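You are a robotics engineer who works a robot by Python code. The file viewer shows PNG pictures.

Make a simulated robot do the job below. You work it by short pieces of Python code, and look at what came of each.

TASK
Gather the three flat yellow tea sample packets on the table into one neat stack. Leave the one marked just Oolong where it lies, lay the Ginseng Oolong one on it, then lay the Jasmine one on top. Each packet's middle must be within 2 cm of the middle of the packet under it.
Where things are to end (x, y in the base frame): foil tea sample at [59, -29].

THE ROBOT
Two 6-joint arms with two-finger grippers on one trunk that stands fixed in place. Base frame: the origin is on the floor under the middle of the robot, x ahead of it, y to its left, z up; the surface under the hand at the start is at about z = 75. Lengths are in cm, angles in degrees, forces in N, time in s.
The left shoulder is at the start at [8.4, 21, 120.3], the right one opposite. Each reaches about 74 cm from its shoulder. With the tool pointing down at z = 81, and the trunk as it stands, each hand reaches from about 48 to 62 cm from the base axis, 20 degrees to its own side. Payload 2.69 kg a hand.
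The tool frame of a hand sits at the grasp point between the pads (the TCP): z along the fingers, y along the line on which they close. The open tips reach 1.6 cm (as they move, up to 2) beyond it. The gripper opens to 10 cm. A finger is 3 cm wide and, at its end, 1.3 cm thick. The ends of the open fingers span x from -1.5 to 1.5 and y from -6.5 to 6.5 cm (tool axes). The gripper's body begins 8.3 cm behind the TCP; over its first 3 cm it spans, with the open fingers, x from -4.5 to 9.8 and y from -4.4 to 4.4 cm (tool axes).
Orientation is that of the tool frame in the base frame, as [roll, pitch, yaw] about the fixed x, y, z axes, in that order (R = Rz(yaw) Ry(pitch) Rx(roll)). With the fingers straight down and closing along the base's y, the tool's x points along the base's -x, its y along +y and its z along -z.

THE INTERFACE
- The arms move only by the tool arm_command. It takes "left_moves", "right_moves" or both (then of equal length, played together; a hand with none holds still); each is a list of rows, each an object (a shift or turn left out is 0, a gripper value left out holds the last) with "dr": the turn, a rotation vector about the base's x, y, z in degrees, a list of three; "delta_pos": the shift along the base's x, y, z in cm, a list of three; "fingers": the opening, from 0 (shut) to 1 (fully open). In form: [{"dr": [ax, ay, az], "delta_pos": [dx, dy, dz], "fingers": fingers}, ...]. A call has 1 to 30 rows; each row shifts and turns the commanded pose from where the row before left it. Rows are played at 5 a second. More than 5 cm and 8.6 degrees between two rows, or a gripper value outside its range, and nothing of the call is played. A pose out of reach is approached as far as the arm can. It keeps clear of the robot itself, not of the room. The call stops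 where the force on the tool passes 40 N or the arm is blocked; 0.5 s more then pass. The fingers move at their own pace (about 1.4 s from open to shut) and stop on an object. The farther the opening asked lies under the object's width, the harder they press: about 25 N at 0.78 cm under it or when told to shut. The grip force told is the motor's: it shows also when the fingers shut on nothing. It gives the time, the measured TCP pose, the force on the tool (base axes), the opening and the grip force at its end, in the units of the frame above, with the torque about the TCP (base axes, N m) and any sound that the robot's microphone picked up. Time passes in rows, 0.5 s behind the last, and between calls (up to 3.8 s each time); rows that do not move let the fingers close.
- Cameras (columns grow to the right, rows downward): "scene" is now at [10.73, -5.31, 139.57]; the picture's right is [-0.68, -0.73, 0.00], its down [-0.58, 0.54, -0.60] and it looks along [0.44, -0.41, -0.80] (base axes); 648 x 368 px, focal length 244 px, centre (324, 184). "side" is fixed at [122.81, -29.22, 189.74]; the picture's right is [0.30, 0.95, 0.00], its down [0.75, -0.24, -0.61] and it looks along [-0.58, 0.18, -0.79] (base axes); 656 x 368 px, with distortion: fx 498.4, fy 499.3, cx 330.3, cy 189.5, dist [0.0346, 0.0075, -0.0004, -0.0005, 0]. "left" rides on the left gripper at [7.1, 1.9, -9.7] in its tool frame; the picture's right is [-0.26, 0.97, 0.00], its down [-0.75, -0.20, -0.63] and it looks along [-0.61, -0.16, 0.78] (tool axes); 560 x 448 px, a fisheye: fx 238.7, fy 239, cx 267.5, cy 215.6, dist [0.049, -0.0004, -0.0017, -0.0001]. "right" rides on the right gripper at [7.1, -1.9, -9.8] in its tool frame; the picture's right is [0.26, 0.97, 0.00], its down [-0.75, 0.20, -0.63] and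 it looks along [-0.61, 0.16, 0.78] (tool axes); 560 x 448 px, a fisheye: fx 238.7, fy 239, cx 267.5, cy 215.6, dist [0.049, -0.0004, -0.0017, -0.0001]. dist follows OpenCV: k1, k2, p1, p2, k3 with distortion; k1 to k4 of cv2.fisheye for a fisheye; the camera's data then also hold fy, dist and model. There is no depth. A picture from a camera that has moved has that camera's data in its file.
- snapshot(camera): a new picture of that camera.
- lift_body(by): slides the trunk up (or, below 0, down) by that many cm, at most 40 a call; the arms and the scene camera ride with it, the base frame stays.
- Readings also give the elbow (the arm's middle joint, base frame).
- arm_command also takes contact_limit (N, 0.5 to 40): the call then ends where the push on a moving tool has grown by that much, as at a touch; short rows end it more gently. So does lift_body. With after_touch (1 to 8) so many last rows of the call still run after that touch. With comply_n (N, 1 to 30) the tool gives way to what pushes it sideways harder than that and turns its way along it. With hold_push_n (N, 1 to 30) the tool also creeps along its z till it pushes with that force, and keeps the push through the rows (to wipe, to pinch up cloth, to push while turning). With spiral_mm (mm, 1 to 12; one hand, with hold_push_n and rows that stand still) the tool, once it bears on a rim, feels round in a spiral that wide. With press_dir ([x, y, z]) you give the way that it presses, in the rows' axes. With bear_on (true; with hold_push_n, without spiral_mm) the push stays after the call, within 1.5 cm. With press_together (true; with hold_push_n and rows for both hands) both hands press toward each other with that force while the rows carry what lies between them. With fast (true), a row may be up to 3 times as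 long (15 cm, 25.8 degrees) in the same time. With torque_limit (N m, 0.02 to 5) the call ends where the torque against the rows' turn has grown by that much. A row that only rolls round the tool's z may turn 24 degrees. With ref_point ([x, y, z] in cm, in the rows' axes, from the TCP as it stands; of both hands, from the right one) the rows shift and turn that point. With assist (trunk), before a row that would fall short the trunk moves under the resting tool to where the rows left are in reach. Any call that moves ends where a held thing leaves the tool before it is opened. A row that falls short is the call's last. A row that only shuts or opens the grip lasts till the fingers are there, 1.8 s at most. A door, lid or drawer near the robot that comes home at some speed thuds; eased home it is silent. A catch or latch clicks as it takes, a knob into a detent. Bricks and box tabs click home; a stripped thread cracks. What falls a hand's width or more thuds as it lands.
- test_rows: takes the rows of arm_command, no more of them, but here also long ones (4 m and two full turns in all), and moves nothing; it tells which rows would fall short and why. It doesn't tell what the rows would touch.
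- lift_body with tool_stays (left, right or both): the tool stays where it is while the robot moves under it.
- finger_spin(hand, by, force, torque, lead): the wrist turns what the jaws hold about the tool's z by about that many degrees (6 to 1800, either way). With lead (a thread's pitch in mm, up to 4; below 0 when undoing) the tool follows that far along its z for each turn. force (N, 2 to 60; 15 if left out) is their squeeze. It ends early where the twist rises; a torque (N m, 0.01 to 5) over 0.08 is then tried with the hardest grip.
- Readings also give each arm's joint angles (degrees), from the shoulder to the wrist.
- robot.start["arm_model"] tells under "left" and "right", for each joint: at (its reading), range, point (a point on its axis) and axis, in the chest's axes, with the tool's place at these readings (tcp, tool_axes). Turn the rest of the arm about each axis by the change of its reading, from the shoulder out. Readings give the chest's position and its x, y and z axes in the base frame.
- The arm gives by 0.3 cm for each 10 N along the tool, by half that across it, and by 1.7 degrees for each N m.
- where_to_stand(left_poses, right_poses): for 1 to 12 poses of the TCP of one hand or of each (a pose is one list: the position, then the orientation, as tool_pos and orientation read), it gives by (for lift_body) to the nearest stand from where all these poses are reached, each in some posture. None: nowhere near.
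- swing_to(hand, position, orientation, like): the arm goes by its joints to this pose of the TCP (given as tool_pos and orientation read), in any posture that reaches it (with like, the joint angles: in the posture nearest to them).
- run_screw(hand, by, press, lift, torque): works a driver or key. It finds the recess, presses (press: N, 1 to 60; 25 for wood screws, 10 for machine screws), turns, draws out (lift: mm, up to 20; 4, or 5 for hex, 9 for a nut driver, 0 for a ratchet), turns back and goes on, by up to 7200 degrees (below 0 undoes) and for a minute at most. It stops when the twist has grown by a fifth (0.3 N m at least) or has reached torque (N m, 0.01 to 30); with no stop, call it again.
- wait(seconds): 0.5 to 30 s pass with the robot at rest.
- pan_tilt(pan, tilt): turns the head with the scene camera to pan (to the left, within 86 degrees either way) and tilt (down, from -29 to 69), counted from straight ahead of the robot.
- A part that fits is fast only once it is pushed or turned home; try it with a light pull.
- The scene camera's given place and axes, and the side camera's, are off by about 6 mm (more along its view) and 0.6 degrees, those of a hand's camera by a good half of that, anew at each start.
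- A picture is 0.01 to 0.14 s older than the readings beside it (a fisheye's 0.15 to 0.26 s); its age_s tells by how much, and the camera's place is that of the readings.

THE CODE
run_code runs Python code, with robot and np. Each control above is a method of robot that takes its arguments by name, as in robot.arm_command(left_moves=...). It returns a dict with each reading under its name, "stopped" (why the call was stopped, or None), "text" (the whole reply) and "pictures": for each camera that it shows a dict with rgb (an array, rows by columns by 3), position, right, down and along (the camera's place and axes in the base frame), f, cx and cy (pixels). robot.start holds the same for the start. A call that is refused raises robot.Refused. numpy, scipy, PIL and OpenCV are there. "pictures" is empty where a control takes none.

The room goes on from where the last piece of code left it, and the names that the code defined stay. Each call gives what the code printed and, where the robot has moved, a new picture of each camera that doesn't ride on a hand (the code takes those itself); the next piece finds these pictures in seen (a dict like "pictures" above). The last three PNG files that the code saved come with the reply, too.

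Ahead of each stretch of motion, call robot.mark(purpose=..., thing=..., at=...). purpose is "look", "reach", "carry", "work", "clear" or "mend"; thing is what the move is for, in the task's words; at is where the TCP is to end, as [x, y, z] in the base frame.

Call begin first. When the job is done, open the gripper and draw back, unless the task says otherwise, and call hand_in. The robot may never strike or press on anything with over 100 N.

Request:
begin()

```text
The code runs in /workdir/runs/start0.
time_s: 0.0
left_tool_pos: [53.18, 38.16, 94.46]
left_orientation: [180.0, 0.0, 180.0]
left_ft_force: [-0.4, -0.8, -0.4]
left_wrist_torque: [0.03, 0.0, 0.05]
left_grip_width: 10.0
left_grasp_force: 0.1
left_joint angles: [49.1, 43.6, 0.0, 51.9, -145.3, 107.7, 168.3]
left_elbow: [29.83, 37.72, 109.7]
right_tool_pos: [26.45, -32.63, 94.34]
right_orientation: [180.0, 0.0, 179.9]
right_ft_force: [0.4, 0.3, 0.8]
right_wrist_torque: [-0.01, -0.03, -0.01]
right_grip_width: 9.99
right_grasp_force: 0.1
right_joint angles: [-1.3, 75.2, 0.0, 127.9, -102.6, 98.0, -143.6]
right_elbow: [9.39, -48.94, 112.16]
trunk travel left (down, up): [-75.5, 18.5]
chest position: [-0.02, 0.0, 119.71]
chest axes: [[1.0, 0.0002, -0.0001], [-0.0002, 1.0, 0.0], [0.0001, 0.0, 1.0]]
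head pan, tilt: [-42.9, 52.8]
at 0 s; pictures: scene, side
```

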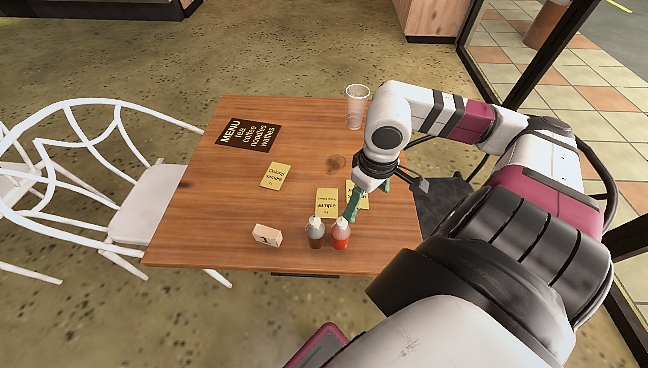

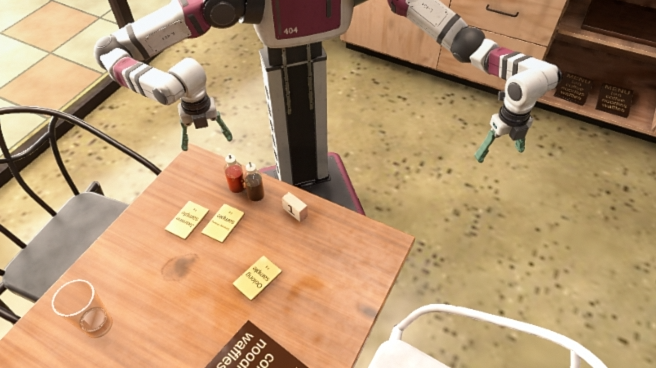

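```python
from PIL import Image
import cv2
print(robot.start.keys())
P=robot.start['pictures']
for k,v in P.items():
    print(k,{a:b for a,b in v.items() if a!='rgb'})
def crop(rgb,box,s,name):
    im=Image.fromarray(rgb).crop(box); im=im.resize((im.width*s,im.height*s),Image.BICUBIC); im.save(name)
crop(P['side']['rgb'],(150,140,320,310),6,'a.png')
crop(P['scene']['rgb'],(240,140,400,260),6,'b.png')
r=robot.snapshot(camera='right')
print(r['text'])
Image.fromarray(r['pictures']['right']['rgb']).resize((1120,896),Image.BICUBIC).save('c.png')
print({a:b for a,b in r['pictures']['right'].items() if a!='rgb'})
print(robot.start['arm_model'])
```

```text
dict_keys(['stopped', 'text', 'time_s', 'left_tool_pos', 'left_orientation', 'left_ft_force', 'left_wrist_torque', 'left_grip_width', 'left_grasp_force', 'left_joint angles', 'left_elbow', 'right_tool_pos', 'right_orientation', 'right_ft_force', 'right_wrist_torque', 'right_grip_width', 'right_grasp_force', 'right_joint angles', 'right_elbow', 'trunk travel left (down, up)', 'chest position', 'chest axes', 'head pan, tilt', 'pictures', 'arm_model'])
scene {'position': array([ 10.73,  -5.31, 139.57]), 'right': array([-6.811e-01, -7.322e-01,  1.000e-04]), 'down': array([-0.5831,  0.5423, -0.6049]), 'along': array([ 0.4429, -0.4121, -0.7963]), 'f': 244.3, 'cx': 324.0, 'cy': 184.0, 'age_s': 0.09}
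right {'position': array([ 19.31, -34.76, 104.2 ]), 'right': array([-2.578e-01,  9.662e-01, -1.000e-04]), 'down': array([0.7512, 0.2005, 0.6289]), 'along': array([ 0.6076,  0.1621, -0.7775]), 'f': 238.7, 'cx': 267.5, 'cy': 215.6, 'fy': 239.0, 'dist': array([ 0.049 , -0.0004, -0.0017, -0.0001]), 'model': 'fisheye', 'age_s': 0.19}
left {'position': array([ 46.11,  40.39, 104.27]), 'right': array([2.570e-01, 9.664e-01, 4.000e-04]), 'down': array([ 0.7503, -0.1998,  0.6302]), 'along': array([ 0.6092, -0.1617, -0.7764]), 'f': 238.7, 'cx': 267.5, 'cy': 215.6, 'fy': 239.0, 'dist': array([ 0.049 , -0.0004, -0.0017, -0.0001]), 'model': 'fisheye', 'age_s': 0.188}
side {'position': array([122.81, -29.22, 189.74]), 'right': array([0.2975, 0.9547, 0.    ]), 'down': array([ 0.7548, -0.2352, -0.6123]), 'along': array([-0.5846,  0.1822, -0.7906]), 'f': 498.4, 'cx': 330.3, 'cy': 189.5, 'fy': 499.3, 'dist': array([ 0.0346,  0.0075, -0.0004, -0.0005,  0.    ]), 'model': 'radial', 'age_s': 0.103}
taken
{'position': array([ 19.31, -34.76, 104.2 ]), 'right': array([-2.578e-01,  9.662e-01, -1.000e-04]), 'down': array([0.7512, 0.2005, 0.6289]), 'along': array([ 0.6076,  0.1621, -0.7775]), 'f': 238.7, 'cx': 267.5, 'cy': 215.6, 'fy': 239.0, 'dist': array([ 0.049 , -0.0004, -0.0017, -0.0001]), 'model': 'fisheye', 'age_s': 0.19}
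{'left': {'at': [49.1, 43.6, 0.0, 51.93, -145.27, 107.69, 168.32], 'range': [[-66.0, 170.0], [-23.0, 147.0], [0.0, 0.0], [2.0, 144.0], [-164.0, 164.0], [-115.0, 115.0], [-172.0, 172.0]], 'point': [[6.98, 14.8, 0.01], [8.42, 21.03, 0.63], [14.26, 26.2, -3.07], [29.7, 37.63, -9.71], [37.08, 40.76, -9.57], [53.16, 38.27, -4.71], [53.16, 38.27, -10.21]], 'axis': [[0.0, -0.9553, -0.2955], [0.6546, -0.2234, 0.7222], [0.0, 0.0, 0.0], [0.3363, -0.7696, -0.5428], [-0.9328, -0.193, -0.3042], [-0.2027, 0.9792, 0.0002], [-0.0003, -0.0002, 1.0]], 'slides': [False, False, False, False, False, False, False], 'tcp': [53.16, 38.28, -25.21], 'tool_axes': [[-1.0, -0.0003, -0.0003], [-0.0003, 1.0, 0.0002], [0.0003, 0.0002, -1.0]]}, 'right': {'at': [-1.35, 75.18, 0.0, 127.88, -102.57, 98.0, -143.6], 'range': [[-66.0, 170.0], [-23.0, 147.0], [0.0, 0.0], [2.0, 144.0], [-164.0, 164.0], [-115.0, 115.0], [-172.0, 172.0]], 'point': [[6.98, -14.8, 0.01], [6.94, -21.22, 0.01], [6.83, -29.56, -2.2], [9.33, -49.05, -7.41], [17.0, -46.73, -6.95], [26.37, -32.74, -4.72], [26.37, -32.74, -10.22]], 'axis': [[0.0, -0.9553, 0.2955], [-0.9997, 0.007, 0.0224], [0.0, 0.0, 0.0], [0.0198, -0.2558, 0.9665], [0.7968, 0.588, 0.1393], [-0.5938, 0.8046, -0.0001], [0.0001, 0.0, -1.0]], 'slides': [False, False, False, False, False, False, False], 'tcp': [26.37, -32.75, -25.22], 'tool_axes': [[-1.0, -0.0004, -0.0001], [-0.0004, 1.0, 0.0], [0.0001, 0.0, -1.0]]}}
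at 0 s; pictures: a.png, b.png, c.png
```

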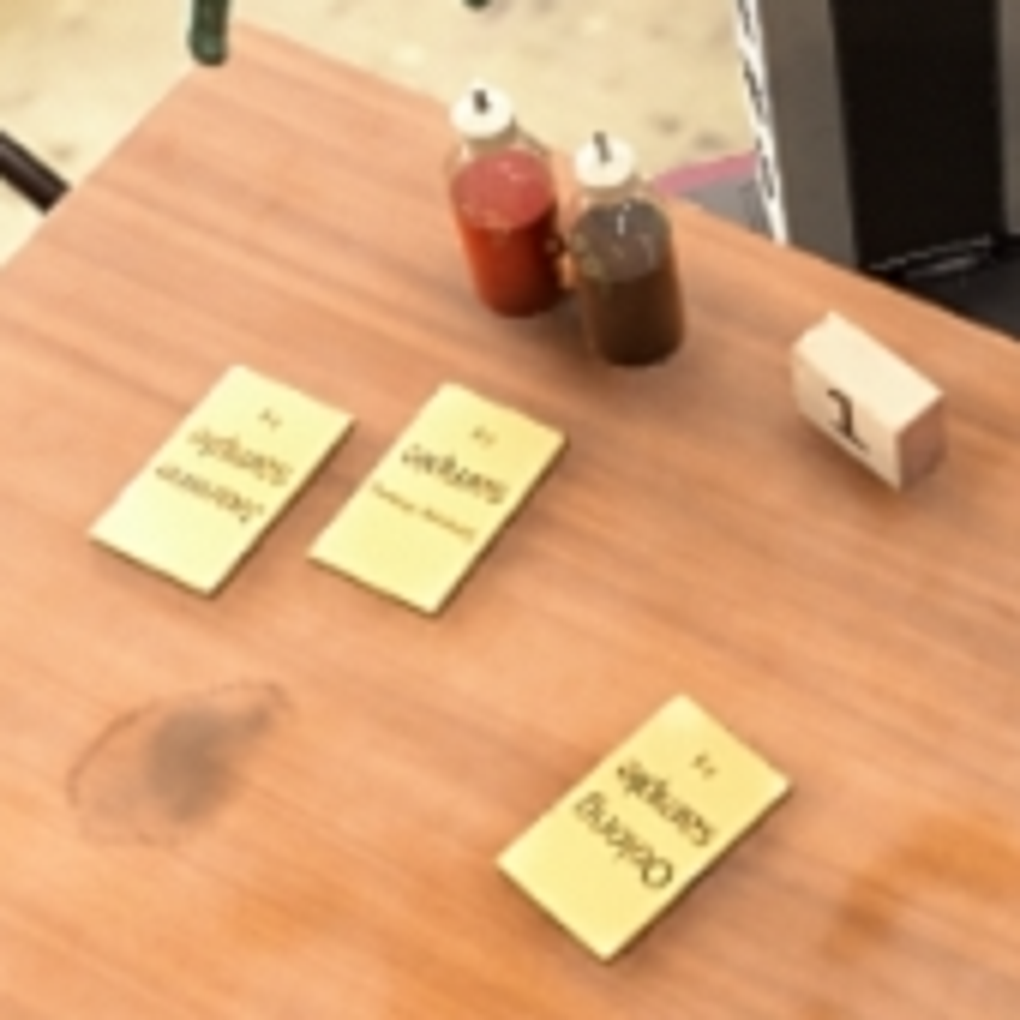

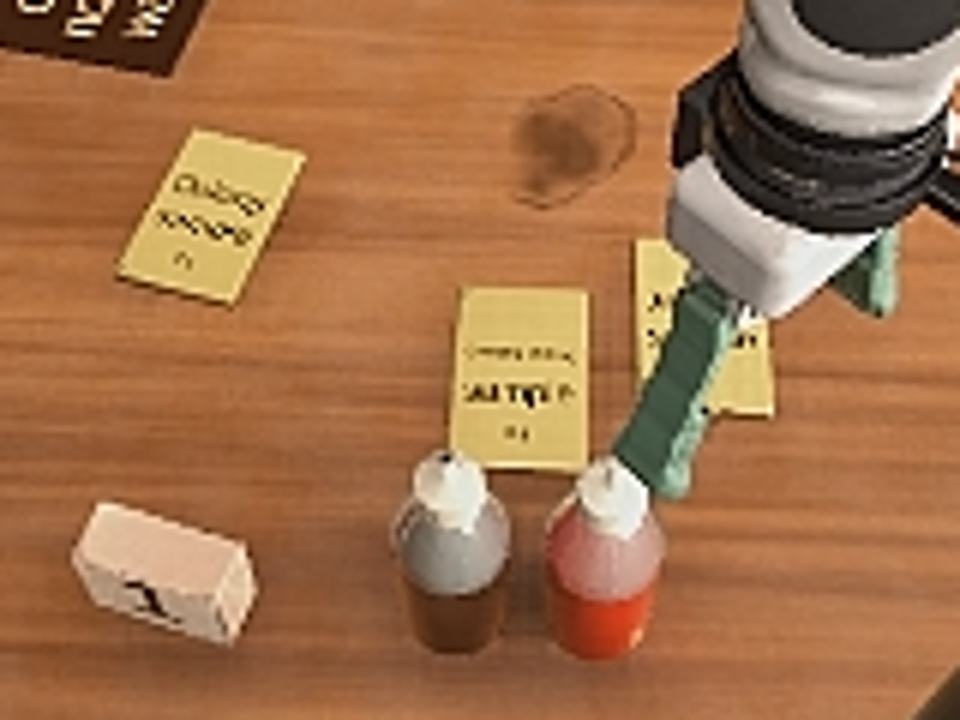

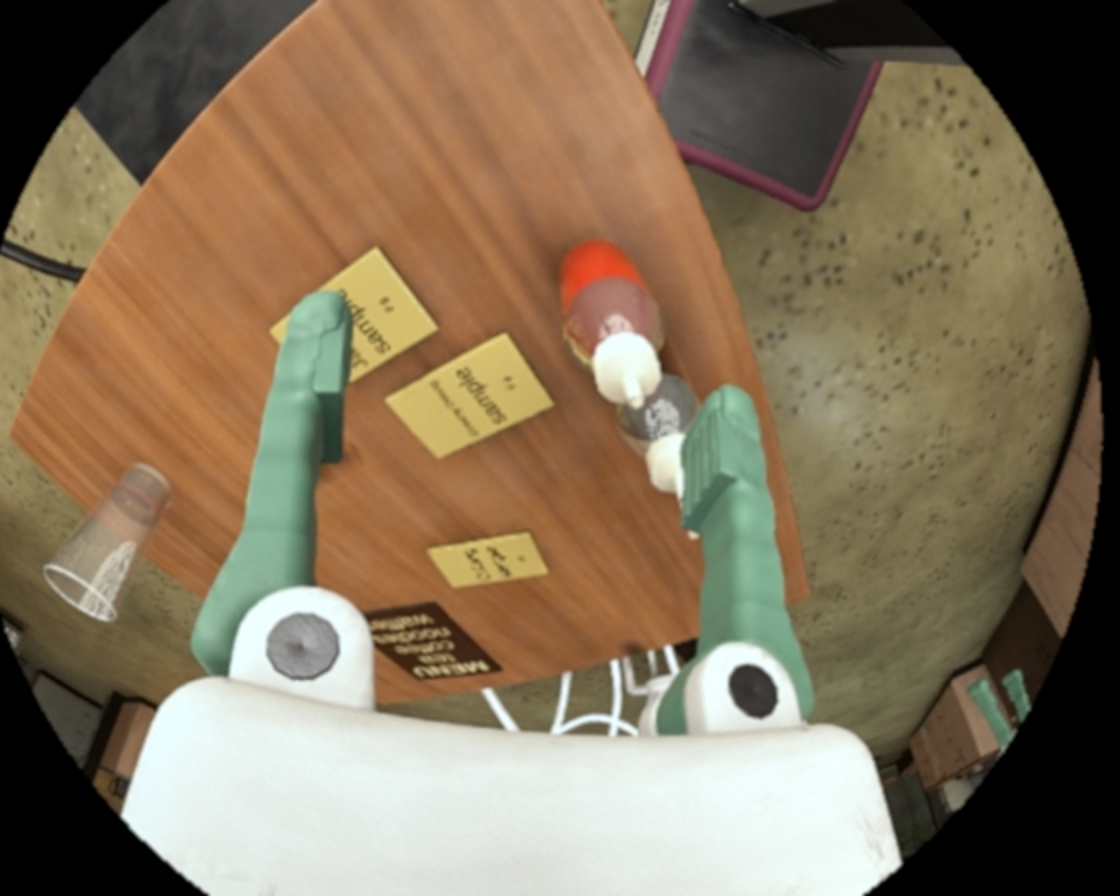

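```python
from scipy.spatial.transform import Rotation as Rot
R0=r['pictures']['right']
def ray(c,uv):
    uv=np.array(uv,float).reshape(-1,1,2)
    K=np.array([[c['f'],0,c['cx']],[0,c.get('fy',c['f']),c['cy']],[0,0,1]])
    if c.get('model')=='fisheye': n=cv2.fisheye.undistortPoints(uv,K,np.array(c['dist']))
    elif 'dist' in c: n=cv2.undistortPoints(uv,K,np.array(c['dist']))
    else: n=cv2.undistortPoints(uv,K,None)
    n=n.reshape(-1,2)
    d=n[:,:1]*c['right']+n[:,1:]*c['down']+c['along']
    return d/np.linalg.norm(d,axis=1,keepdims=True)
def onz(c,uv,z):
    d=ray(c,uv); t=(z-c['position'][2])/d[:,2]
    return c['position']+d*t[:,None]
def proj(c,X):
    X=np.array(X,float).reshape(-1,3)-c['position']
    Pc=np.stack([X@c['right'],X@c['down'],X@c['along']],1)
    K=np.array([[c['f'],0,c['cx']],[0,c.get('fy',c['f']),c['cy']],[0,0,1]])
    if c.get('model')=='fisheye': return cv2.fisheye.projectPoints(Pc.reshape(-1,1,3),np.zeros(3),np.zeros(3),K,np.array(c['dist']))[0].reshape(-1,2)
    return cv2.projectPoints(Pc,np.zeros(3),np.zeros(3),K,np.array(c['dist']) if 'dist' in c else None)[0].reshape(-1,2)
def tri(obs):
    A=np.zeros((3,3));b=np.zeros(3)
    for c,uv in obs:
        d=ray(c,uv)[0];M=np.eye(3)-np.outer(d,d);A+=M;b+=M@c['position']
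    X=np.linalg.solve(A,b)
    return X,[float(np.linalg.norm(np.cross(X-c['position'],ray(c,uv)[0]))) for c,uv in obs]
S=P['side'];C=P['scene']
sa=lambda pts:(np.array(pts)+.5)/6+[150,140]-.5
sb=lambda pts:(np.array(pts)+.5)/6+[240,140]-.5
sc=lambda pts:(np.array(pts)+.5)/2-.5
np.set_printoptions(precision=2,suppress=True)
# corner order: top-left, top-right, bottom-right, bottom-left of the label
pk={'O':(sa([(604,958),(498,859),(681,693),(792,779)]),sb([(195,128),(306,152),(234,303),(116,274)]),sc([(450,587),(427,549),(529,533),(549,573)])),
'G':(sa([(433,611),(307,554),(446,382),(567,430)]),sb([(460,288),(589,291),(587,470),(447,465)]),sc([(439,458),(386,400),(505,334),(553,402)])),
'J':(sa([(210,592),(90,535),(235,365),(355,415)]),sb([(635,240),(755,242),(774,415),(643,412)]),sc([(325,395),(271,329),(376,248),(438,327)]))}
for k,(a,b,c_) in pk.items():
    print(k)
    for cam,uv in ((S,a),(C,b),(R0,c_)):
        X=onz(cam,uv,75.4);print(X[:,:2].ravel(),X.mean(0),[round(float(np.linalg.norm(X[i]-X[(i+1)%4])),2) for i in range(4)])
    for i in range(4):
        print(tri([(S,a[i]),(C,b[i]),(R0,c_[i])]))
print('red tip',tri([(S,sa([(481,92)])),(C,sb([(608,460)])),(R0,sc([(634,400)]))]))
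print('dark tip',tri([(S,sa([(600,134)])),(C,sb([(446,456)]))]))
print('block',tri([(S,sa([(793,352)])),(C,sb([(243,546)]))]))
```

```text
O
[ 65.11 -31.97  59.35 -35.32  53.8  -26.23  59.37 -22.6 ] [ 59.41 -29.03  75.4 ] [6.66, 10.65, 6.65, 10.99]
[ 66.53 -32.03  60.56 -35.66  54.62 -26.07  60.61 -22.51] [ 60.58 -29.07  75.4 ] [6.99, 11.28, 6.96, 11.21]
[ 65.7  -32.22  59.32 -35.41  53.93 -26.16  59.94 -22.44] [ 59.72 -29.06  75.4 ] [7.13, 10.7, 7.07, 11.35]
(array([ 65.58, -31.98,  75.88]), [0.20436258150982647, 0.4744756551180815, 0.430319039696073])
(array([ 59.68, -35.36,  75.71]), [0.15130025968285332, 0.5022162543296605, 0.4661986249110695])
(array([ 54.09, -26.12,  75.62]), [0.18404863466626178, 0.3585525000009544, 0.27140771194252544])
(array([ 59.8 , -22.5 ,  75.87]), [0.19767541349007592, 0.38955893700862104, 0.30315899022655307])
G
[ 46.38 -35.87  41.69 -40.78  33.99 -33.14  38.42 -28.24] [ 40.12 -34.5   75.4 ] [6.79, 10.84, 6.61, 11.03]
[ 47.07 -35.67  42.15 -40.66  34.39 -32.79  39.34 -27.88] [ 40.74 -34.25  75.4 ] [7.01, 11.05, 6.98, 10.97]
[ 46.55 -35.71  41.76 -40.49  34.18 -32.92  38.76 -28.23] [ 40.31 -34.34  75.4 ] [6.77, 10.71, 6.55, 10.8]
(array([ 46.66, -35.7 ,  75.59]), [0.19659010880262137, 0.3090880761886974, 0.21386456877832102])
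(array([ 41.87, -40.6 ,  75.53]), [0.17622499287143262, 0.19663258187217378, 0.20497301835479395])
(array([ 34.21, -32.94,  75.52]), [0.2168951288991748, 0.23488884408689284, 0.08184177471525705])
(array([ 38.87, -28.09,  75.66]), [0.2484902801863747, 0.4652368034084211, 0.29156444488537253])
J
[ 42.41 -45.2   37.73 -49.98  30.03 -42.47  34.63 -37.52] [ 36.2  -43.79  75.4 ] [6.69, 10.75, 6.75, 10.93]
[ 42.9  -45.03  38.25 -49.82  30.15 -42.03  34.83 -37.27] [ 36.53 -43.54  75.4 ] [6.68, 11.24, 6.68, 11.2]
[ 42.49 -45.4   37.53 -49.72  30.09 -42.25  34.76 -37.44] [ 36.22 -43.7   75.4 ] [6.58, 10.54, 6.7, 11.1]
(array([ 42.61, -45.17,  75.5 ]), [0.10099195709706395, 0.31878153658179664, 0.2678727292595171])
(array([ 37.88, -49.84,  75.4 ]), [0.1706151830788031, 0.35375052718457534, 0.3015980916275609])
(array([ 30.12, -42.28,  75.33]), [0.2178935794582277, 0.19956223295230593, 0.020680528907841205])
(array([ 34.75, -37.41,  75.45]), [0.13212742523169368, 0.16403851201169908, 0.03703140878963609])
red tip (array([ 28.97, -28.17,  88.79]), [0.24205151503628294, 0.29633994320242124, 0.1739541664403565])
dark tip (array([ 33.43, -23.54,  89.27]), [0.2934020492898419, 0.2934020492898458])
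block (array([ 40.48, -17.24,  79.73]), [0.30870788561256446, 0.30870788561257767])
at 0 s; pictures: none, as the robot has not moved
```

```python
def U(a): return np.array([np.cos(np.radians(a)),np.sin(np.radians(a))])
cG,cJ,cO=np.array([40.35,-34.35]),np.array([36.3,-43.7]),np.array([59.6,-29.03])
aG,aJ,aO=-45.,-44.6,-59.
off=1.5
def pose(c,a,z,off=off): 
    p=c+U(a)*off; return [float(p[0]),float(p[1]),z,180,0,180+a]
poses=[pose(cG,aG,77),pose(cG,aG,88),pose(cJ,aJ,77),pose(cJ,aJ,84),pose(cO,aO,77),pose(cO,aO,86)]
print(robot.where_to_stand(right_poses=poses)['text'])
st=robot.start
def tr(ps,p0,y0):
    rows=[];p=np.array(p0);y=y0
    for q in ps:
        rows.append({'delta_pos':list(map(float,np.array(q[:3])-p)),'dr':[0,0,float(q[5]-y)]});p=np.array(q[:3]);y=q[5]
    return rows
print(robot.test_rows(right_moves=tr([pose(cG,aG,92),pose(cG,aG,77),pose(cG,aG,82),pose(cO,aO,82),pose(cO,aO,77),pose(cO,aO,83),pose(cJ,aJ,83),pose(cJ,aJ,77)],st['right_tool_pos'],179.9))['text'])
crop(C['rgb'],(320,110,460,250),6,'a.png')
crop(S['rgb'],(150,50,290,210),6,'b.png')
crop(S['rgb'],(450,50,580,180),6,'c.png')
print(proj(C,[R0['position']]),proj(S,[R0['position']]))
```

```text
by: None
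right hand would fall short: row 4, 5, 6 (row 4: the arm is stretched; short by 3.1 cm and 2.0 degrees; another posture of the arm reaches the last pose; with assist the robot looks for a place from which the rows are in reach)
[[411.06 186.34]] [[188.16  93.03]]
at 0 s; pictures: scene, side, a.png, b.png, c.png
```

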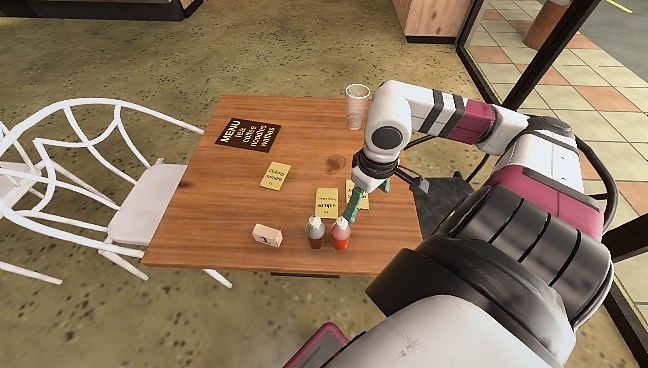

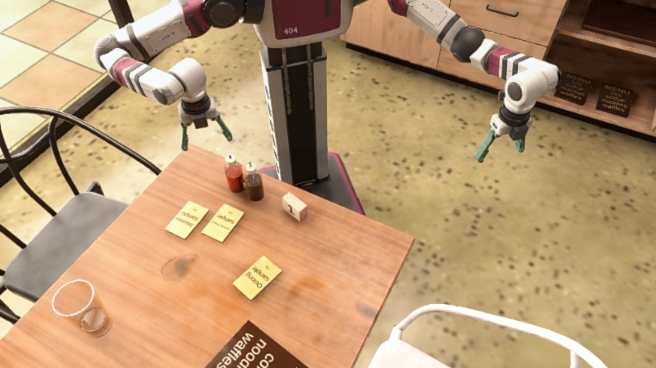

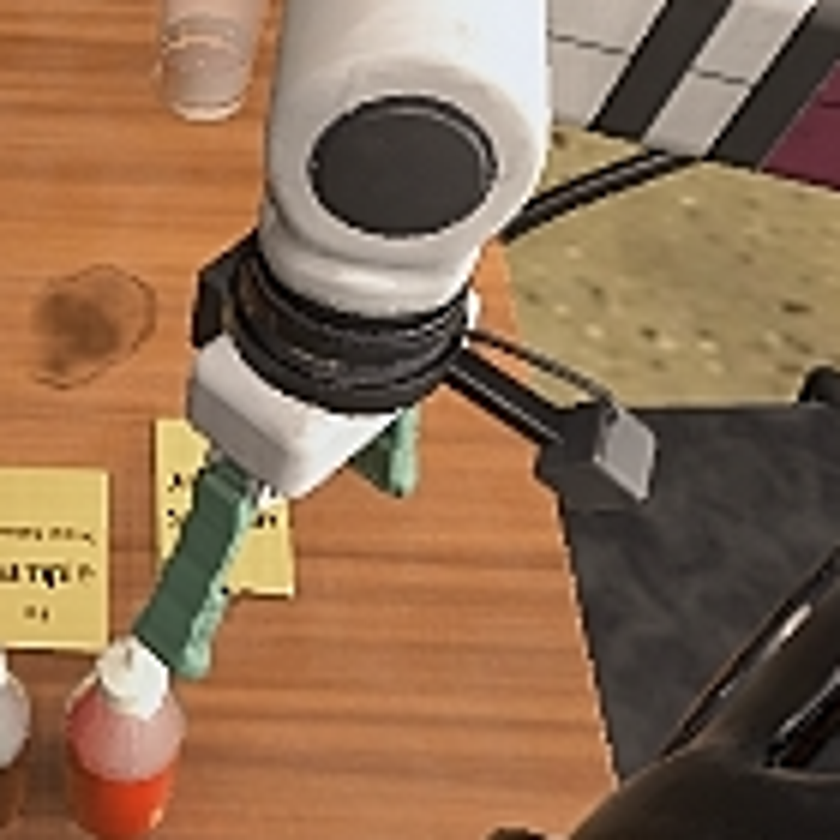

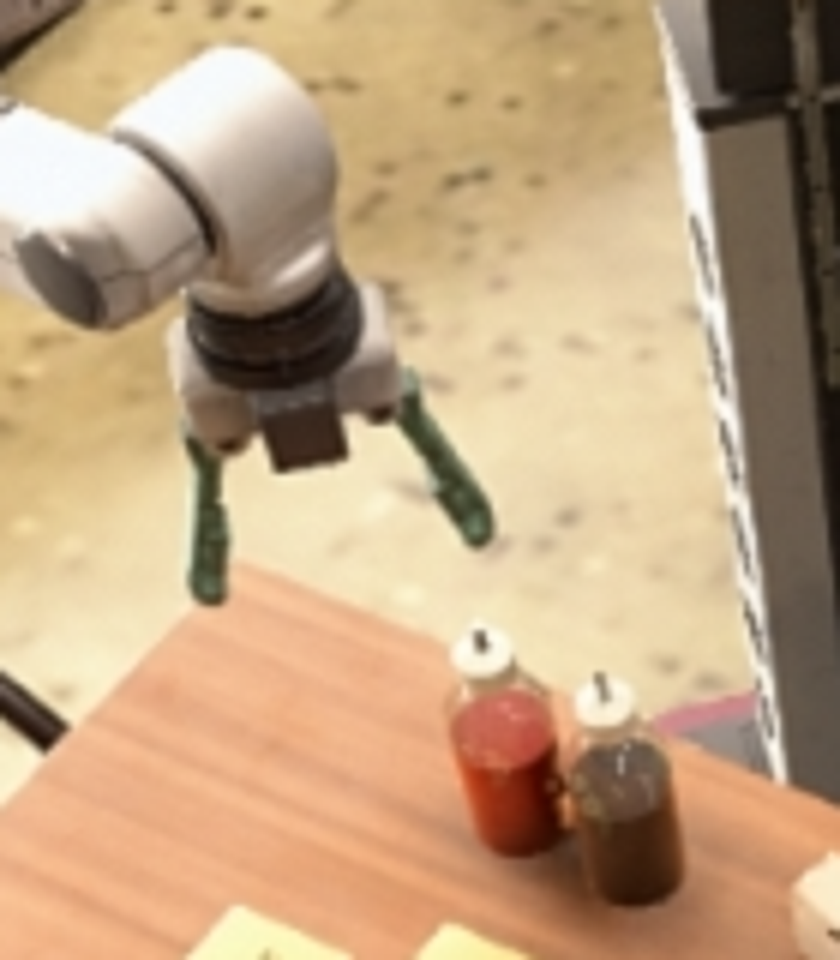

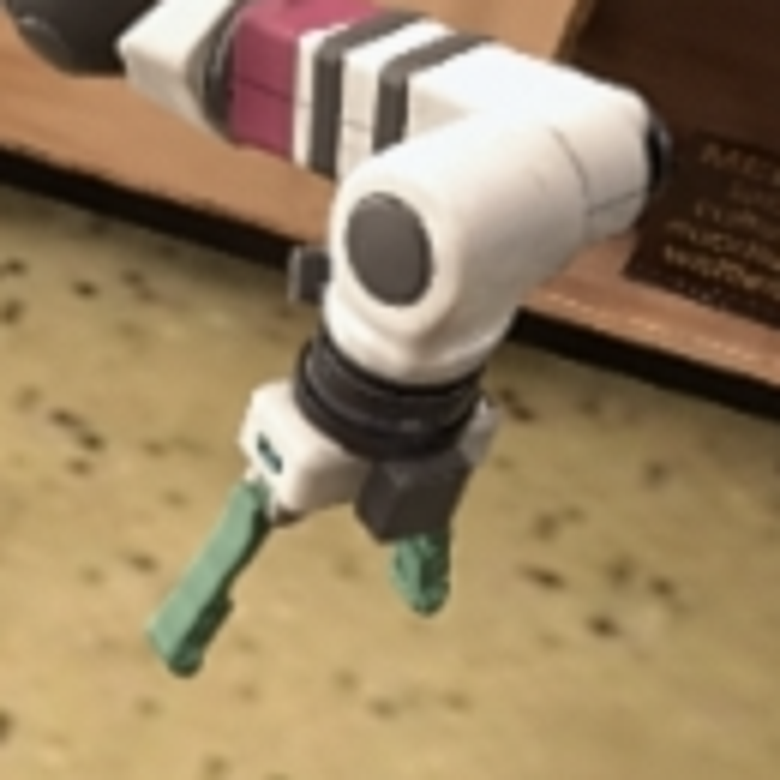

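```python
for p in poses+[pose(cO,aO,77,0),pose(cO,aO,77,-1.5),pose(cO,aO,77,-3)]:
    print(np.round(p,1),robot.where_to_stand(right_poses=[p])['text'])
from scipy.optimize import least_squares
M=st['arm_model']['right']
def fk(q,dz=0,M=M,allp=False):
    Rm=np.eye(3);t=np.zeros(3);pts=[]
    for i in range(7):
        a=np.array(M['axis'][i]);p=np.array(M['point'][i])
        pts.append(Rm@p+t)
        Ri=Rot.from_rotvec(a*np.radians(q[i]-M['at'][i])).as_matrix()
        t=Rm@(p-Ri@p)+t;Rm=Rm@Ri
    ch=np.array(st['chest position'])+[0,0,dz]
    T=Rm@np.array(M['tcp'])+t+ch;A=Rm@np.array(M['tool_axes']).T
    return (T,A,np.array(pts)+ch) if allp else (T,A)
idx=[0,1,3,4,5,6]
lo=np.array([M['range'][i][0] for i in idx]);hi=np.array([M['range'][i][1] for i in idx])
def ik(p,dz,q0=None):
    Rt=Rot.from_euler('xyz',p[3:],degrees=True).as_matrix()
    q0=np.array(M['at'] if q0 is None else q0)
    def f(x):
        q=np.zeros(7);q[idx]=x;T,A=fk(q,dz)
        return np.r_[T-p[:3],Rot.from_matrix(A@Rt.T).as_rotvec()*200]
    s=least_squares(f,q0[idx],bounds=(lo,hi));q=np.zeros(7);q[idx]=s.x
    return q,np.linalg.norm(s.fun)
for dz in (0,-5,-10,-13,-16,-20,-24):
    print('dz',dz)
    for p in poses+[pose(cO,aO,77,0)]:
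        q,e=ik(p,dz);print('  ',np.round(p[:3],1),np.round(q),round(e,2),fk(q,dz,allp=True)[2][3])
```

```text
[ 41.4 -35.4  77.  180.    0.  135. ] by: 0.0
[ 41.4 -35.4  88.  180.    0.  135. ] by: 0.0
[ 37.4 -44.8  77.  180.    0.  135.4] by: -10.0
[ 37.4 -44.8  84.  180.    0.  135.4] by: 0.0
[ 60.4 -30.3  77.  180.    0.  121. ] by: None
[ 60.4 -30.3  86.  180.    0.  121. ] by: None
[ 59.6 -29.   77.  180.    0.  121. ] by: None
[ 58.8 -27.7  77.  180.    0.  121. ] by: None
[ 58.1 -26.5  77.  180.    0.  121. ] by: None
dz 0
   [ 41.4 -35.4  77. ] [  16.   37.    0.   75. -144.   93. -139.] 0.0 [ 17.56 -37.8   98.38]
   [ 41.4 -35.4  88. ] [  21.   47.    0.   89. -133.  109. -129.] 0.0 [ 19.05 -41.32 102.53]
   [ 37.4 -44.8  77. ] [   9.   49.    0.   68. -131.   84. -149.] 0.0 [ 13.93 -42.71 101.62]
   [ 37.4 -44.8  84. ] [   9.   57.    0.   78. -123.   93. -142.] 0.0 [ 13.55 -45.23 104.94]
   [ 60.4 -30.3  77. ] [  59.   25.    0.    7. -157.   69. -136.] 4.75 [ 34.45 -28.33 110.03]
   [ 60.4 -30.3  86. ] [  67.   28.    0.    7. -158.   78. -136.] 1.72 [ 35.8  -28.55 114.31]
   [ 59.6 -29.   77. ] [  59.   24.    0.    7. -158.   69. -135.] 3.85 [ 34.52 -27.77 109.82]
dz -5
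   [ 41.4 -35.4  77. ] [  17.   41.    0.   83. -139.  101. -135.] 0.0 [ 17.95 -39.49  95.  ]
   [ 41.4 -35.4  88. ] [  25.   51.    0.   92. -126.  115. -125.] 0.0 [ 20.3  -42.55 100.03]
   [ 37.4 -44.8  77. ] [   9.   55.    0.   76. -126.   90. -144.] 0.0 [ 13.57 -44.55  98.9 ]
   [ 37.4 -44.8  84. ] [  11.   64.    0.   83. -117.   97. -138.] 0.0 [ 13.72 -46.73 102.79]
   [ 60.4 -30.3  77. ] [  63.   27.    0.    7. -158.   74. -136.] 2.91 [ 35.26 -28.46 107.33]
   [ 60.4 -30.3  86. ] [  72.   30.    0.    7. -159.   83. -136.] 0.6 [ 36.3  -28.64 111.94]
   [ 59.6 -29.   77. ] [  63.   25.    0.    7. -158.   74. -135.] 1.99 [ 35.36 -27.89 107.15]
dz -10
   [ 41.4 -35.4  77. ] [  20.   46.    0.   88. -134.  108. -130.] 0.0 [ 18.83 -41.04  92.07]
   [ 41.4 -35.4  88. ] [  25.   59.    0.   93. -118.  115. -124.] 3.02 [ 19.25 -44.87  98.  ]
   [ 37.4 -44.8  77. ] [  10.   61.    0.   81. -120.   95. -140.] 0.0 [ 13.62 -46.17  96.62]
   [ 37.4 -44.8  84. ] [  13.   70.    0.   86. -111.  101. -135.] 0.0 [ 14.1  -47.87 100.85]
   [ 60.4 -30.3  77. ] [  68.   28.    0.    7. -159.   79. -136.] 1.46 [ 35.92 -28.57 104.83]
   [ 60.4 -30.3  86. ] [  74.   32.    0.   13. -159.   92. -135.] 0.0 [ 36.33 -29.13 108.35]
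   [ 59.6 -29.   77. ] [  68.   27.    0.    7. -159.   79. -135.] 0.52 [ 36.04 -27.99 104.68]
dz -13
   [ 41.4 -35.4  77. ] [  22.   48.    0.   91. -130.  112. -128.] 0.0 [ 19.52 -41.85  90.5 ]
   [ 41.4 -35.4  88. ] [  24.   65.    0.   96. -111.  115. -122.] 4.53 [ 18.24 -46.33  97.28]
   [ 37.4 -44.8  77. ] [  11.   65.    0.   84. -116.   98. -138.] 0.0 [ 13.79 -46.99  95.39]
   [ 37.4 -44.8  84. ] [  15.   73.    0.   87. -107.  104. -134.] 0.0 [ 14.4  -48.35  99.69]
   [ 60.4 -30.3  77. ] [  71.   29.    0.    7. -159.   82. -136.] 0.79 [ 36.22 -28.62 103.4 ]
   [ 60.4 -30.3  86. ] [  75.   33.    0.   18. -159.   98. -134.] 0.0 [ 36.26 -29.54 105.88]
   [ 59.6 -29.   77. ] [  67.   28.    0.   16. -159.   87. -133.] 0.0 [ 35.79 -28.66 101.39]
dz -16
   [ 41.4 -35.4  77. ] [  25.   51.    0.   92. -126.  115. -125.] 0.0 [ 20.3  -42.55  89.03]
   [ 41.4 -35.4  88. ] [  24.   71.    0.   98. -104.  115. -119.] 5.78 [ 17.31 -47.51  96.81]
   [ 37.4 -44.8  77. ] [  13.   69.    0.   85. -112.  100. -136.] 0.0 [ 14.01 -47.67  94.23]
   [ 37.4 -44.8  84. ] [  18.   76.    0.   87. -104.  106. -133.] 0.0 [ 14.75 -48.67  98.45]
   [ 60.4 -30.3  77. ] [  74.   30.    0.    7. -160.   85. -136.] 0.28 [ 36.44 -28.66 102.02]
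   [ 60.4 -30.3  86. ] [  77.   34.    0.   19. -160.  101. -134.] 0.0 [ 36.33 -29.58 104.43]
   [ 59.6 -29.   77. ] [  66.   30.    0.   25. -158.   95. -131.] 0.0 [ 35.49 -29.4   98.09]
dz -20
   [ 41.4 -35.4  77. ] [  25.   57.    0.   93. -120.  115. -125.] 2.46 [ 19.55 -44.37  87.33]
   [ 41.4 -35.4  88. ] [  25.   78.    0.  100.  -96.  115. -116.] 7.23 [ 16.27 -48.54  96.17]
   [ 37.4 -44.8  77. ] [  15.   73.    0.   87. -107.  104. -134.] 0.0 [ 14.4  -48.35  92.69]
   [ 37.4 -44.8  84. ] [  23.   79.    0.   86. -101.  111. -133.] 0.0 [ 15.38 -48.84  96.59]
   [ 60.4 -30.3  77. ] [  74.   32.    0.   16. -159.   94. -135.] 0.0 [ 36.27 -29.33  98.33]
   [ 60.4 -30.3  86. ] [  84.   35.    0.   14. -161.  103. -135.] 0.0 [ 36.39 -29.12 103.87]
   [ 59.6 -29.   77. ] [  68.   31.    0.   30. -158.  102. -130.] 0.0 [ 35.6  -29.86  95.23]
dz -24
   [ 41.4 -35.4  77. ] [  24.   65.    0.   96. -111.  115. -122.] 4.53 [ 18.24 -46.33  86.28]
   [ 41.4 -35.4  88. ] [  26.   84.    0.  100.  -89.  115. -115.] 8.61 [ 15.23 -49.09  95.37]
   [ 37.4 -44.8  77. ] [  19.   77.    0.   87. -103.  107. -133.] 0.0 [ 14.89 -48.74  91.02]
   [ 37.4 -44.8  84. ] [  27.   83.    0.   85.  -98.  115. -132.] 0.46 [ 15.68 -48.94  94.66]
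   [ 60.4 -30.3  77. ] [  76.   33.    0.   19. -159.  100. -134.] 0.0 [ 36.3  -29.6   95.83]
   [ 60.4 -30.3  86. ] [  91.   36.    0.    8. -164.  104. -137.] 0.42 [ 36.02 -28.6  103.42]
   [ 59.6 -29.   77. ] [  71.   33.    0.   32. -157.  107. -130.] 0.0 [ 35.9  -30.02  93.15]
at 0 s; pictures: scene, side
```

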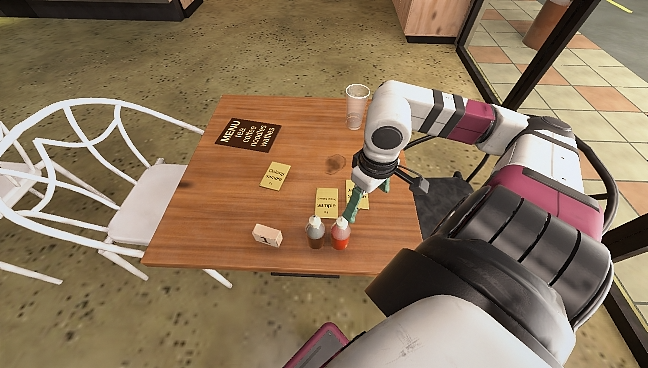

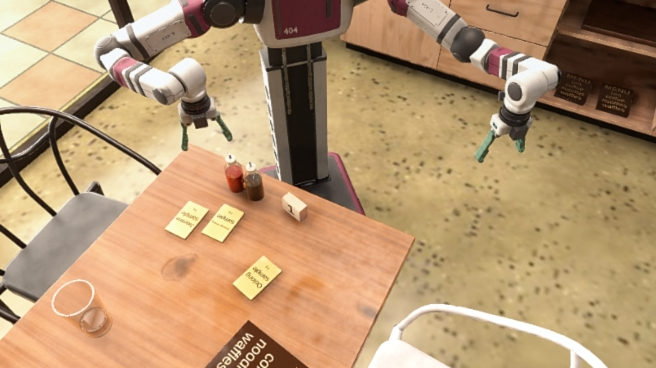

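```python
def Rtool(a,lean):
    v=np.r_[U(a+90),0]
    return Rot.from_rotvec(-v*np.radians(lean))*Rot.from_euler('xyz',[180,0,180+a],degrees=True)
print(Rtool(-45,6).as_matrix()[:,2])
def PS(c,a,z,off,lean): return (np.r_[c+U(a)*off,z],Rtool(a,lean))
def rows_for(ps,p0,R0_):
    rows=[];p=np.array(p0);Rr=R0_
    for q,Rq in ps:
        rows.append({'delta_pos':list(map(float,q-p)),'dr':list(map(float,(Rq*Rr.inv()).as_rotvec(degrees=True)))});p=q;Rr=Rq
    return rows
Rs=Rot.from_euler('xyz',st['right_orientation'],degrees=True)
for h,off,lean in ((14,0.5,0),(14,1.5,4),(14,2,6),(16,2,6),(13,2.5,9)):
    ps=[PS(cG,aG,79+h,off,lean),PS(cG,aG,77+h,off,lean),PS(cG+[2,0],aG,79.5+h,off,lean),PS(cO,aO,80+h,off,lean),PS(cO,aO,77+h,off,lean),PS(cO,aO,81+h,off,lean),PS(cJ,aJ,81+h,off,lean),PS(cJ,aJ,77+h,off,lean)]
    print(h,off,lean,robot.test_rows(right_moves=rows_for(ps,st['right_tool_pos'],Rs))['text'])
    for i in (0,2,4):
        q,e=ik(np.r_[ps[i][0],ps[i][1].as_euler('xyz',degrees=True)],0);print('   ',np.round(q),round(e,2))
crop(R0['rgb'],(120,110,290,250),6,'a.png')
crop(R0['rgb'],(270,110,410,290),6,'b.png')
Image.fromarray(P['left']['rgb']).resize((1120,896),Image.BICUBIC).save('c.png')
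```

```text
[ 0.07 -0.07 -0.99]
14 0.5 0 right hand would fall short: row 3, 4 (row 3: joint 5 at its end (1 is at the shoulder); short by 0.9 cm and 0.0 degrees; another posture of the arm reaches the last pose; with assist the robot looks for a place from which the rows are in reach)
    [  23.   51.    0.   95. -126.  115. -124.] 0.39
    [  27.   49.    0.   89. -129.  115. -127.] 0.97
    [  70.   29.    0.   11. -159.   85. -135.] 0.0
14 1.5 4 every row is in reach
    [  24.   51.    0.   96. -129.  114. -124.] 0.0
    [  27.   49.    0.   92. -132.  115. -126.] 0.0
    [  66.   29.    0.   20. -161.   88. -132.] 0.0
14 2 6 every row is in reach
    [  23.   51.    0.   97. -130.  113. -124.] 0.0
    [  27.   49.    0.   93. -133.  114. -126.] 0.0
    [  65.   29.    0.   23. -163.   88. -132.] 0.0
16 2 6 right hand would fall short: row 4 (row 4: joint 5 at its end (1 is at the shoulder); short by 17.6 cm and 14.0 degrees; another posture of the arm reaches the last pose; with assist the robot looks for a place from which the rows are in reach)
    [  25.   53.    0.   98. -128.  115. -123.] 0.23
    [  28.   52.    0.   92. -131.  115. -126.] 0.78
    [  65.   30.    0.   27. -162.   92. -131.] 0.0
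13 2.5 9 every row is in reach
    [  22.   50.    0.   99. -134.  111. -124.] 0.0
    [  26.   49.    0.   94. -136.  112. -127.] 0.0
    [  60.   29.    0.   33. -164.   91. -130.] 0.91
at 0 s; pictures: scene, side, a.png, b.png, c.png
```

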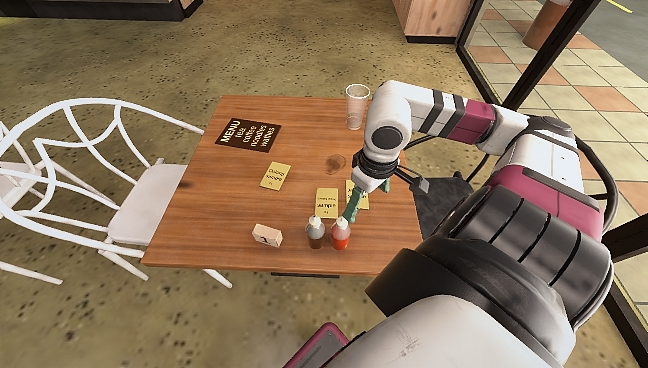

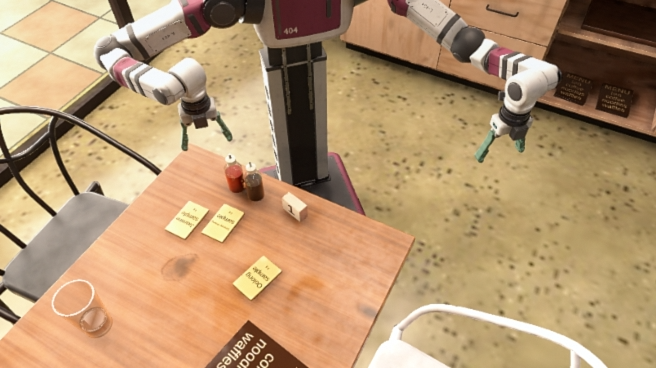

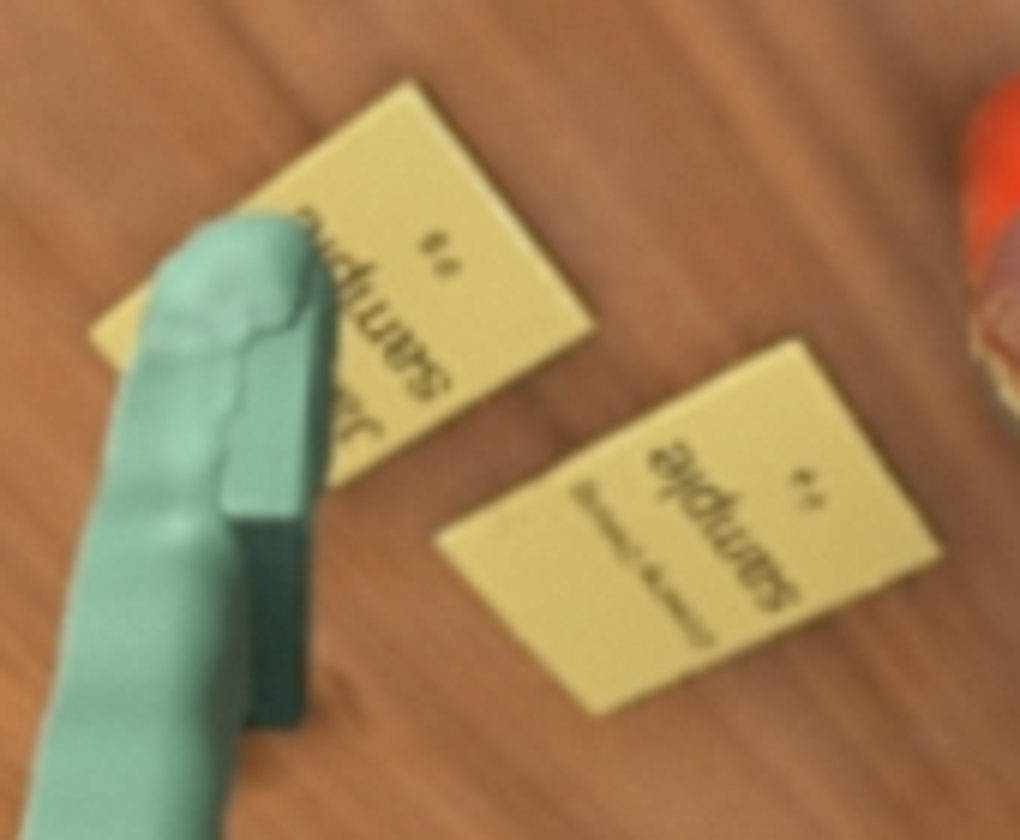

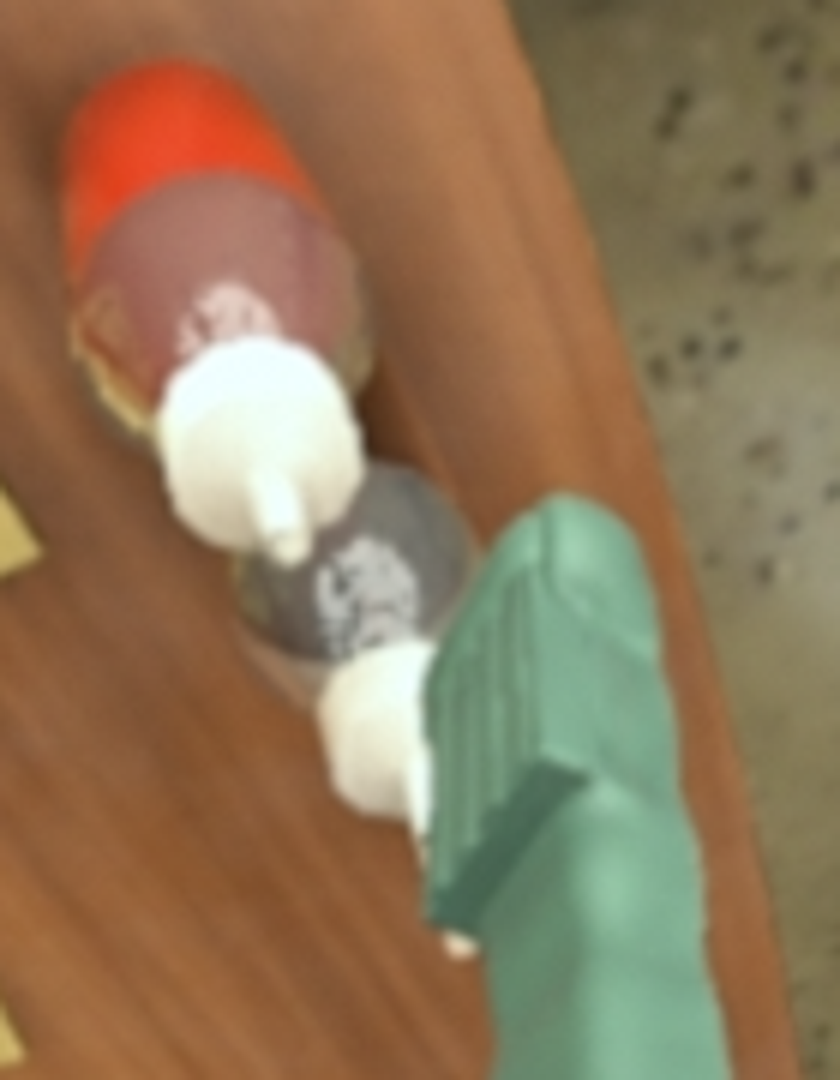

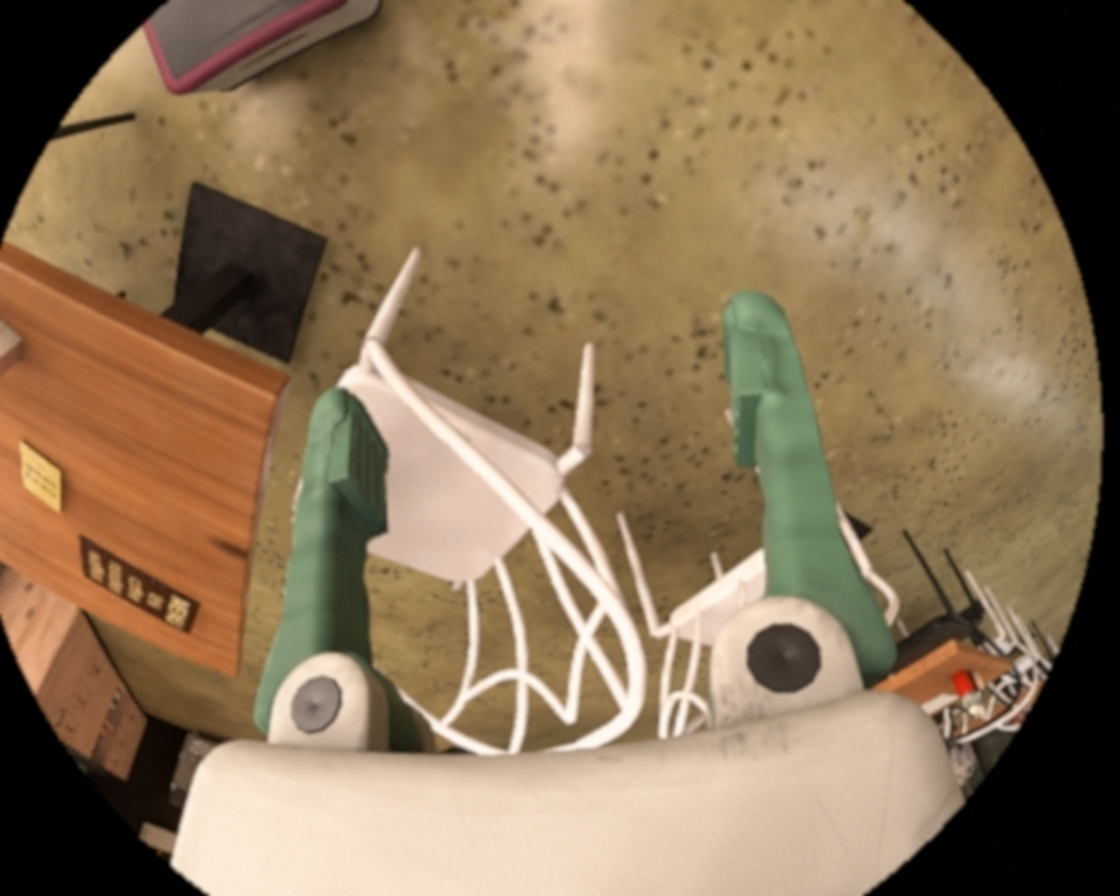

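```python
def toolcam(c,pos,ori):
    Rm=Rot.from_euler('xyz',ori,degrees=True).as_matrix()
    d=dict(c);d['position']=Rm.T@(c['position']-np.array(pos))
    for k in('right','down','along'): d[k]=Rm.T@c[k]
    return d
def onx(c,uv,x):
    d=ray(c,uv); t=(x-c['position'][0])/d[:,0]
    return c['position']+d*t[:,None]
TC=toolcam(R0,st['right_tool_pos'],st['right_orientation'])
fb=lambda p:(np.array(p)+.5)/6+[270,110]-.5
fa=lambda p:(np.array(p)+.5)/6+[120,110]-.5
for x in (1.2,1.5):
    print(onx(TC,fb([(545,750),(535,565),(550,498),(590,775)]),x),onx(TC,fb([(428,915),(424,700)]),-x))
    print(onx(TC,fa([(303,512),(315,300),(290,215),(225,512)]),x),onx(TC,fa([(302,722)]),-x))
for h,off,lean in ((12,1.5,4),(12,1.5,5),(13,1.5,4),(14,1.5,3),(14,1.5,4),(12,1,3),(13,1,2),(12,0.5,2),(11,2,7)):
    out=[]
    for s,z in ((0,77),(0,79),(.1,79.5),(.25,79.5),(.5,80),(.75,80),(1,80),(1,77.2)):
        p,Rr=PS(cG*(1-s)+cO*s,aG*(1-s)+aO*s,z,off,lean)
        q,e=ik(np.r_[p,Rr.as_euler('xyz',degrees=True)],-h);out.append((int(q[3]),round(q[4]),round(q[5],1),round(e,2)))
    print(h,off,lean,[tuple(map(float,o)) for o in out])
```

```text
[[ 1.2   3.9  -2.23]
 [ 1.2   4.73  0.49]
 [ 1.2   5.42  1.9 ]
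 [ 1.2   4.25 -2.42]] [[-1.2   4.18 -1.84]
 [-1.2   4.92  1.28]]
[[ 1.2  -4.61 -2.24]
 [ 1.2  -5.49  0.6 ]
 [ 1.2  -6.25  2.07]
 [ 1.2  -5.11 -2.41]] [[-1.2  -4.75 -1.83]]
[[ 1.5   3.59 -2.61]
 [ 1.5   4.38 -0.04]
 [ 1.5   5.04  1.31]
 [ 1.5   3.93 -2.79]] [[-1.5   4.41 -1.55]
 [-1.5   5.18  1.68]]
[[ 1.5  -4.48 -2.63]
 [ 1.5  -5.32  0.07]
 [ 1.5  -6.04  1.47]
 [ 1.5  -4.96 -2.79]] [[-1.5  -4.84 -1.54]]
12 1.5 4 [(94.0, -134.0, 109.4, 0.0), (95.0, -131.0, 111.8, 0.0), (91.0, -134.0, 113.3, 0.0), (85.0, -140.0, 113.6, 0.0), (72.0, -148.0, 111.9, 0.0), (55.0, -155.0, 105.7, 0.0), (23.0, -161.0, 90.2, 0.0), (7.0, -162.0, 79.0, 0.04)]
12 1.5 5 [(95.0, -134.0, 109.2, 0.0), (96.0, -132.0, 111.6, 0.0), (92.0, -135.0, 113.1, 0.0), (86.0, -140.0, 113.5, 0.0), (73.0, -148.0, 112.0, 0.0), (56.0, -156.0, 105.9, 0.0), (26.0, -162.0, 91.4, 0.0), (17.0, -162.0, 83.5, 0.0)]
13 1.5 4 [(94.0, -133.0, 110.6, 0.0), (95.0, -130.0, 112.9, 0.0), (92.0, -133.0, 114.5, 0.0), (85.0, -139.0, 114.9, 0.0), (73.0, -147.0, 113.3, 0.0), (56.0, -154.0, 107.2, 0.0), (25.0, -161.0, 92.5, 0.0), (16.0, -162.0, 84.9, 0.0)]
14 1.5 3 [(94.0, -131.0, 112.0, 0.0), (95.0, -128.0, 114.3, 0.0), (91.0, -131.0, 115.0, 0.5), (83.0, -138.0, 115.0, 0.73), (72.0, -146.0, 114.7, 0.0), (55.0, -153.0, 108.5, 0.0), (23.0, -160.0, 93.4, 0.0), (15.0, -161.0, 85.9, 0.0)]
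14 1.5 4 [(95.0, -131.0, 111.8, 0.0), (96.0, -129.0, 114.1, 0.0), (92.0, -132.0, 115.0, 0.4), (85.0, -138.0, 115.0, 0.67), (73.0, -146.0, 114.7, 0.0), (56.0, -154.0, 108.7, 0.0), (27.0, -161.0, 94.5, 0.0), (20.0, -161.0, 88.2, 0.0)]
12 1 3 [(94.0, -133.0, 110.1, 0.0), (95.0, -130.0, 112.4, 0.0), (92.0, -134.0, 114.0, 0.0), (85.0, -139.0, 114.3, 0.0), (72.0, -147.0, 112.6, 0.0), (55.0, -154.0, 106.5, 0.0), (24.0, -160.0, 91.5, 0.0), (12.0, -161.0, 82.3, 0.0)]
13 1 2 [(94.0, -131.0, 111.5, 0.0), (95.0, -129.0, 113.8, 0.0), (91.0, -132.0, 115.0, 0.18), (84.0, -138.0, 115.0, 0.37), (72.0, -146.0, 114.0, 0.0), (55.0, -153.0, 107.8, 0.0), (22.0, -160.0, 92.5, 0.0), (11.0, -160.0, 83.3, 0.0)]
12 0.5 2 [(94.0, -132.0, 110.7, 0.0), (95.0, -130.0, 113.0, 0.0), (92.0, -133.0, 114.6, 0.0), (85.0, -138.0, 114.9, 0.0), (73.0, -146.0, 113.3, 0.0), (56.0, -153.0, 107.2, 0.0), (25.0, -160.0, 92.6, 0.0), (15.0, -160.0, 84.5, 0.0)]
11 2 7 [(95.0, -137.0, 107.0, 0.0), (96.0, -135.0, 109.5, 0.0), (93.0, -138.0, 111.1, 0.0), (86.0, -143.0, 111.4, 0.0), (74.0, -151.0, 109.8, 0.0), (57.0, -157.0, 103.7, 0.0), (26.0, -163.0, 89.0, 0.0), (16.0, -164.0, 80.6, 0.05)]
at 0 s; pictures: none, as the robot has not moved
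```

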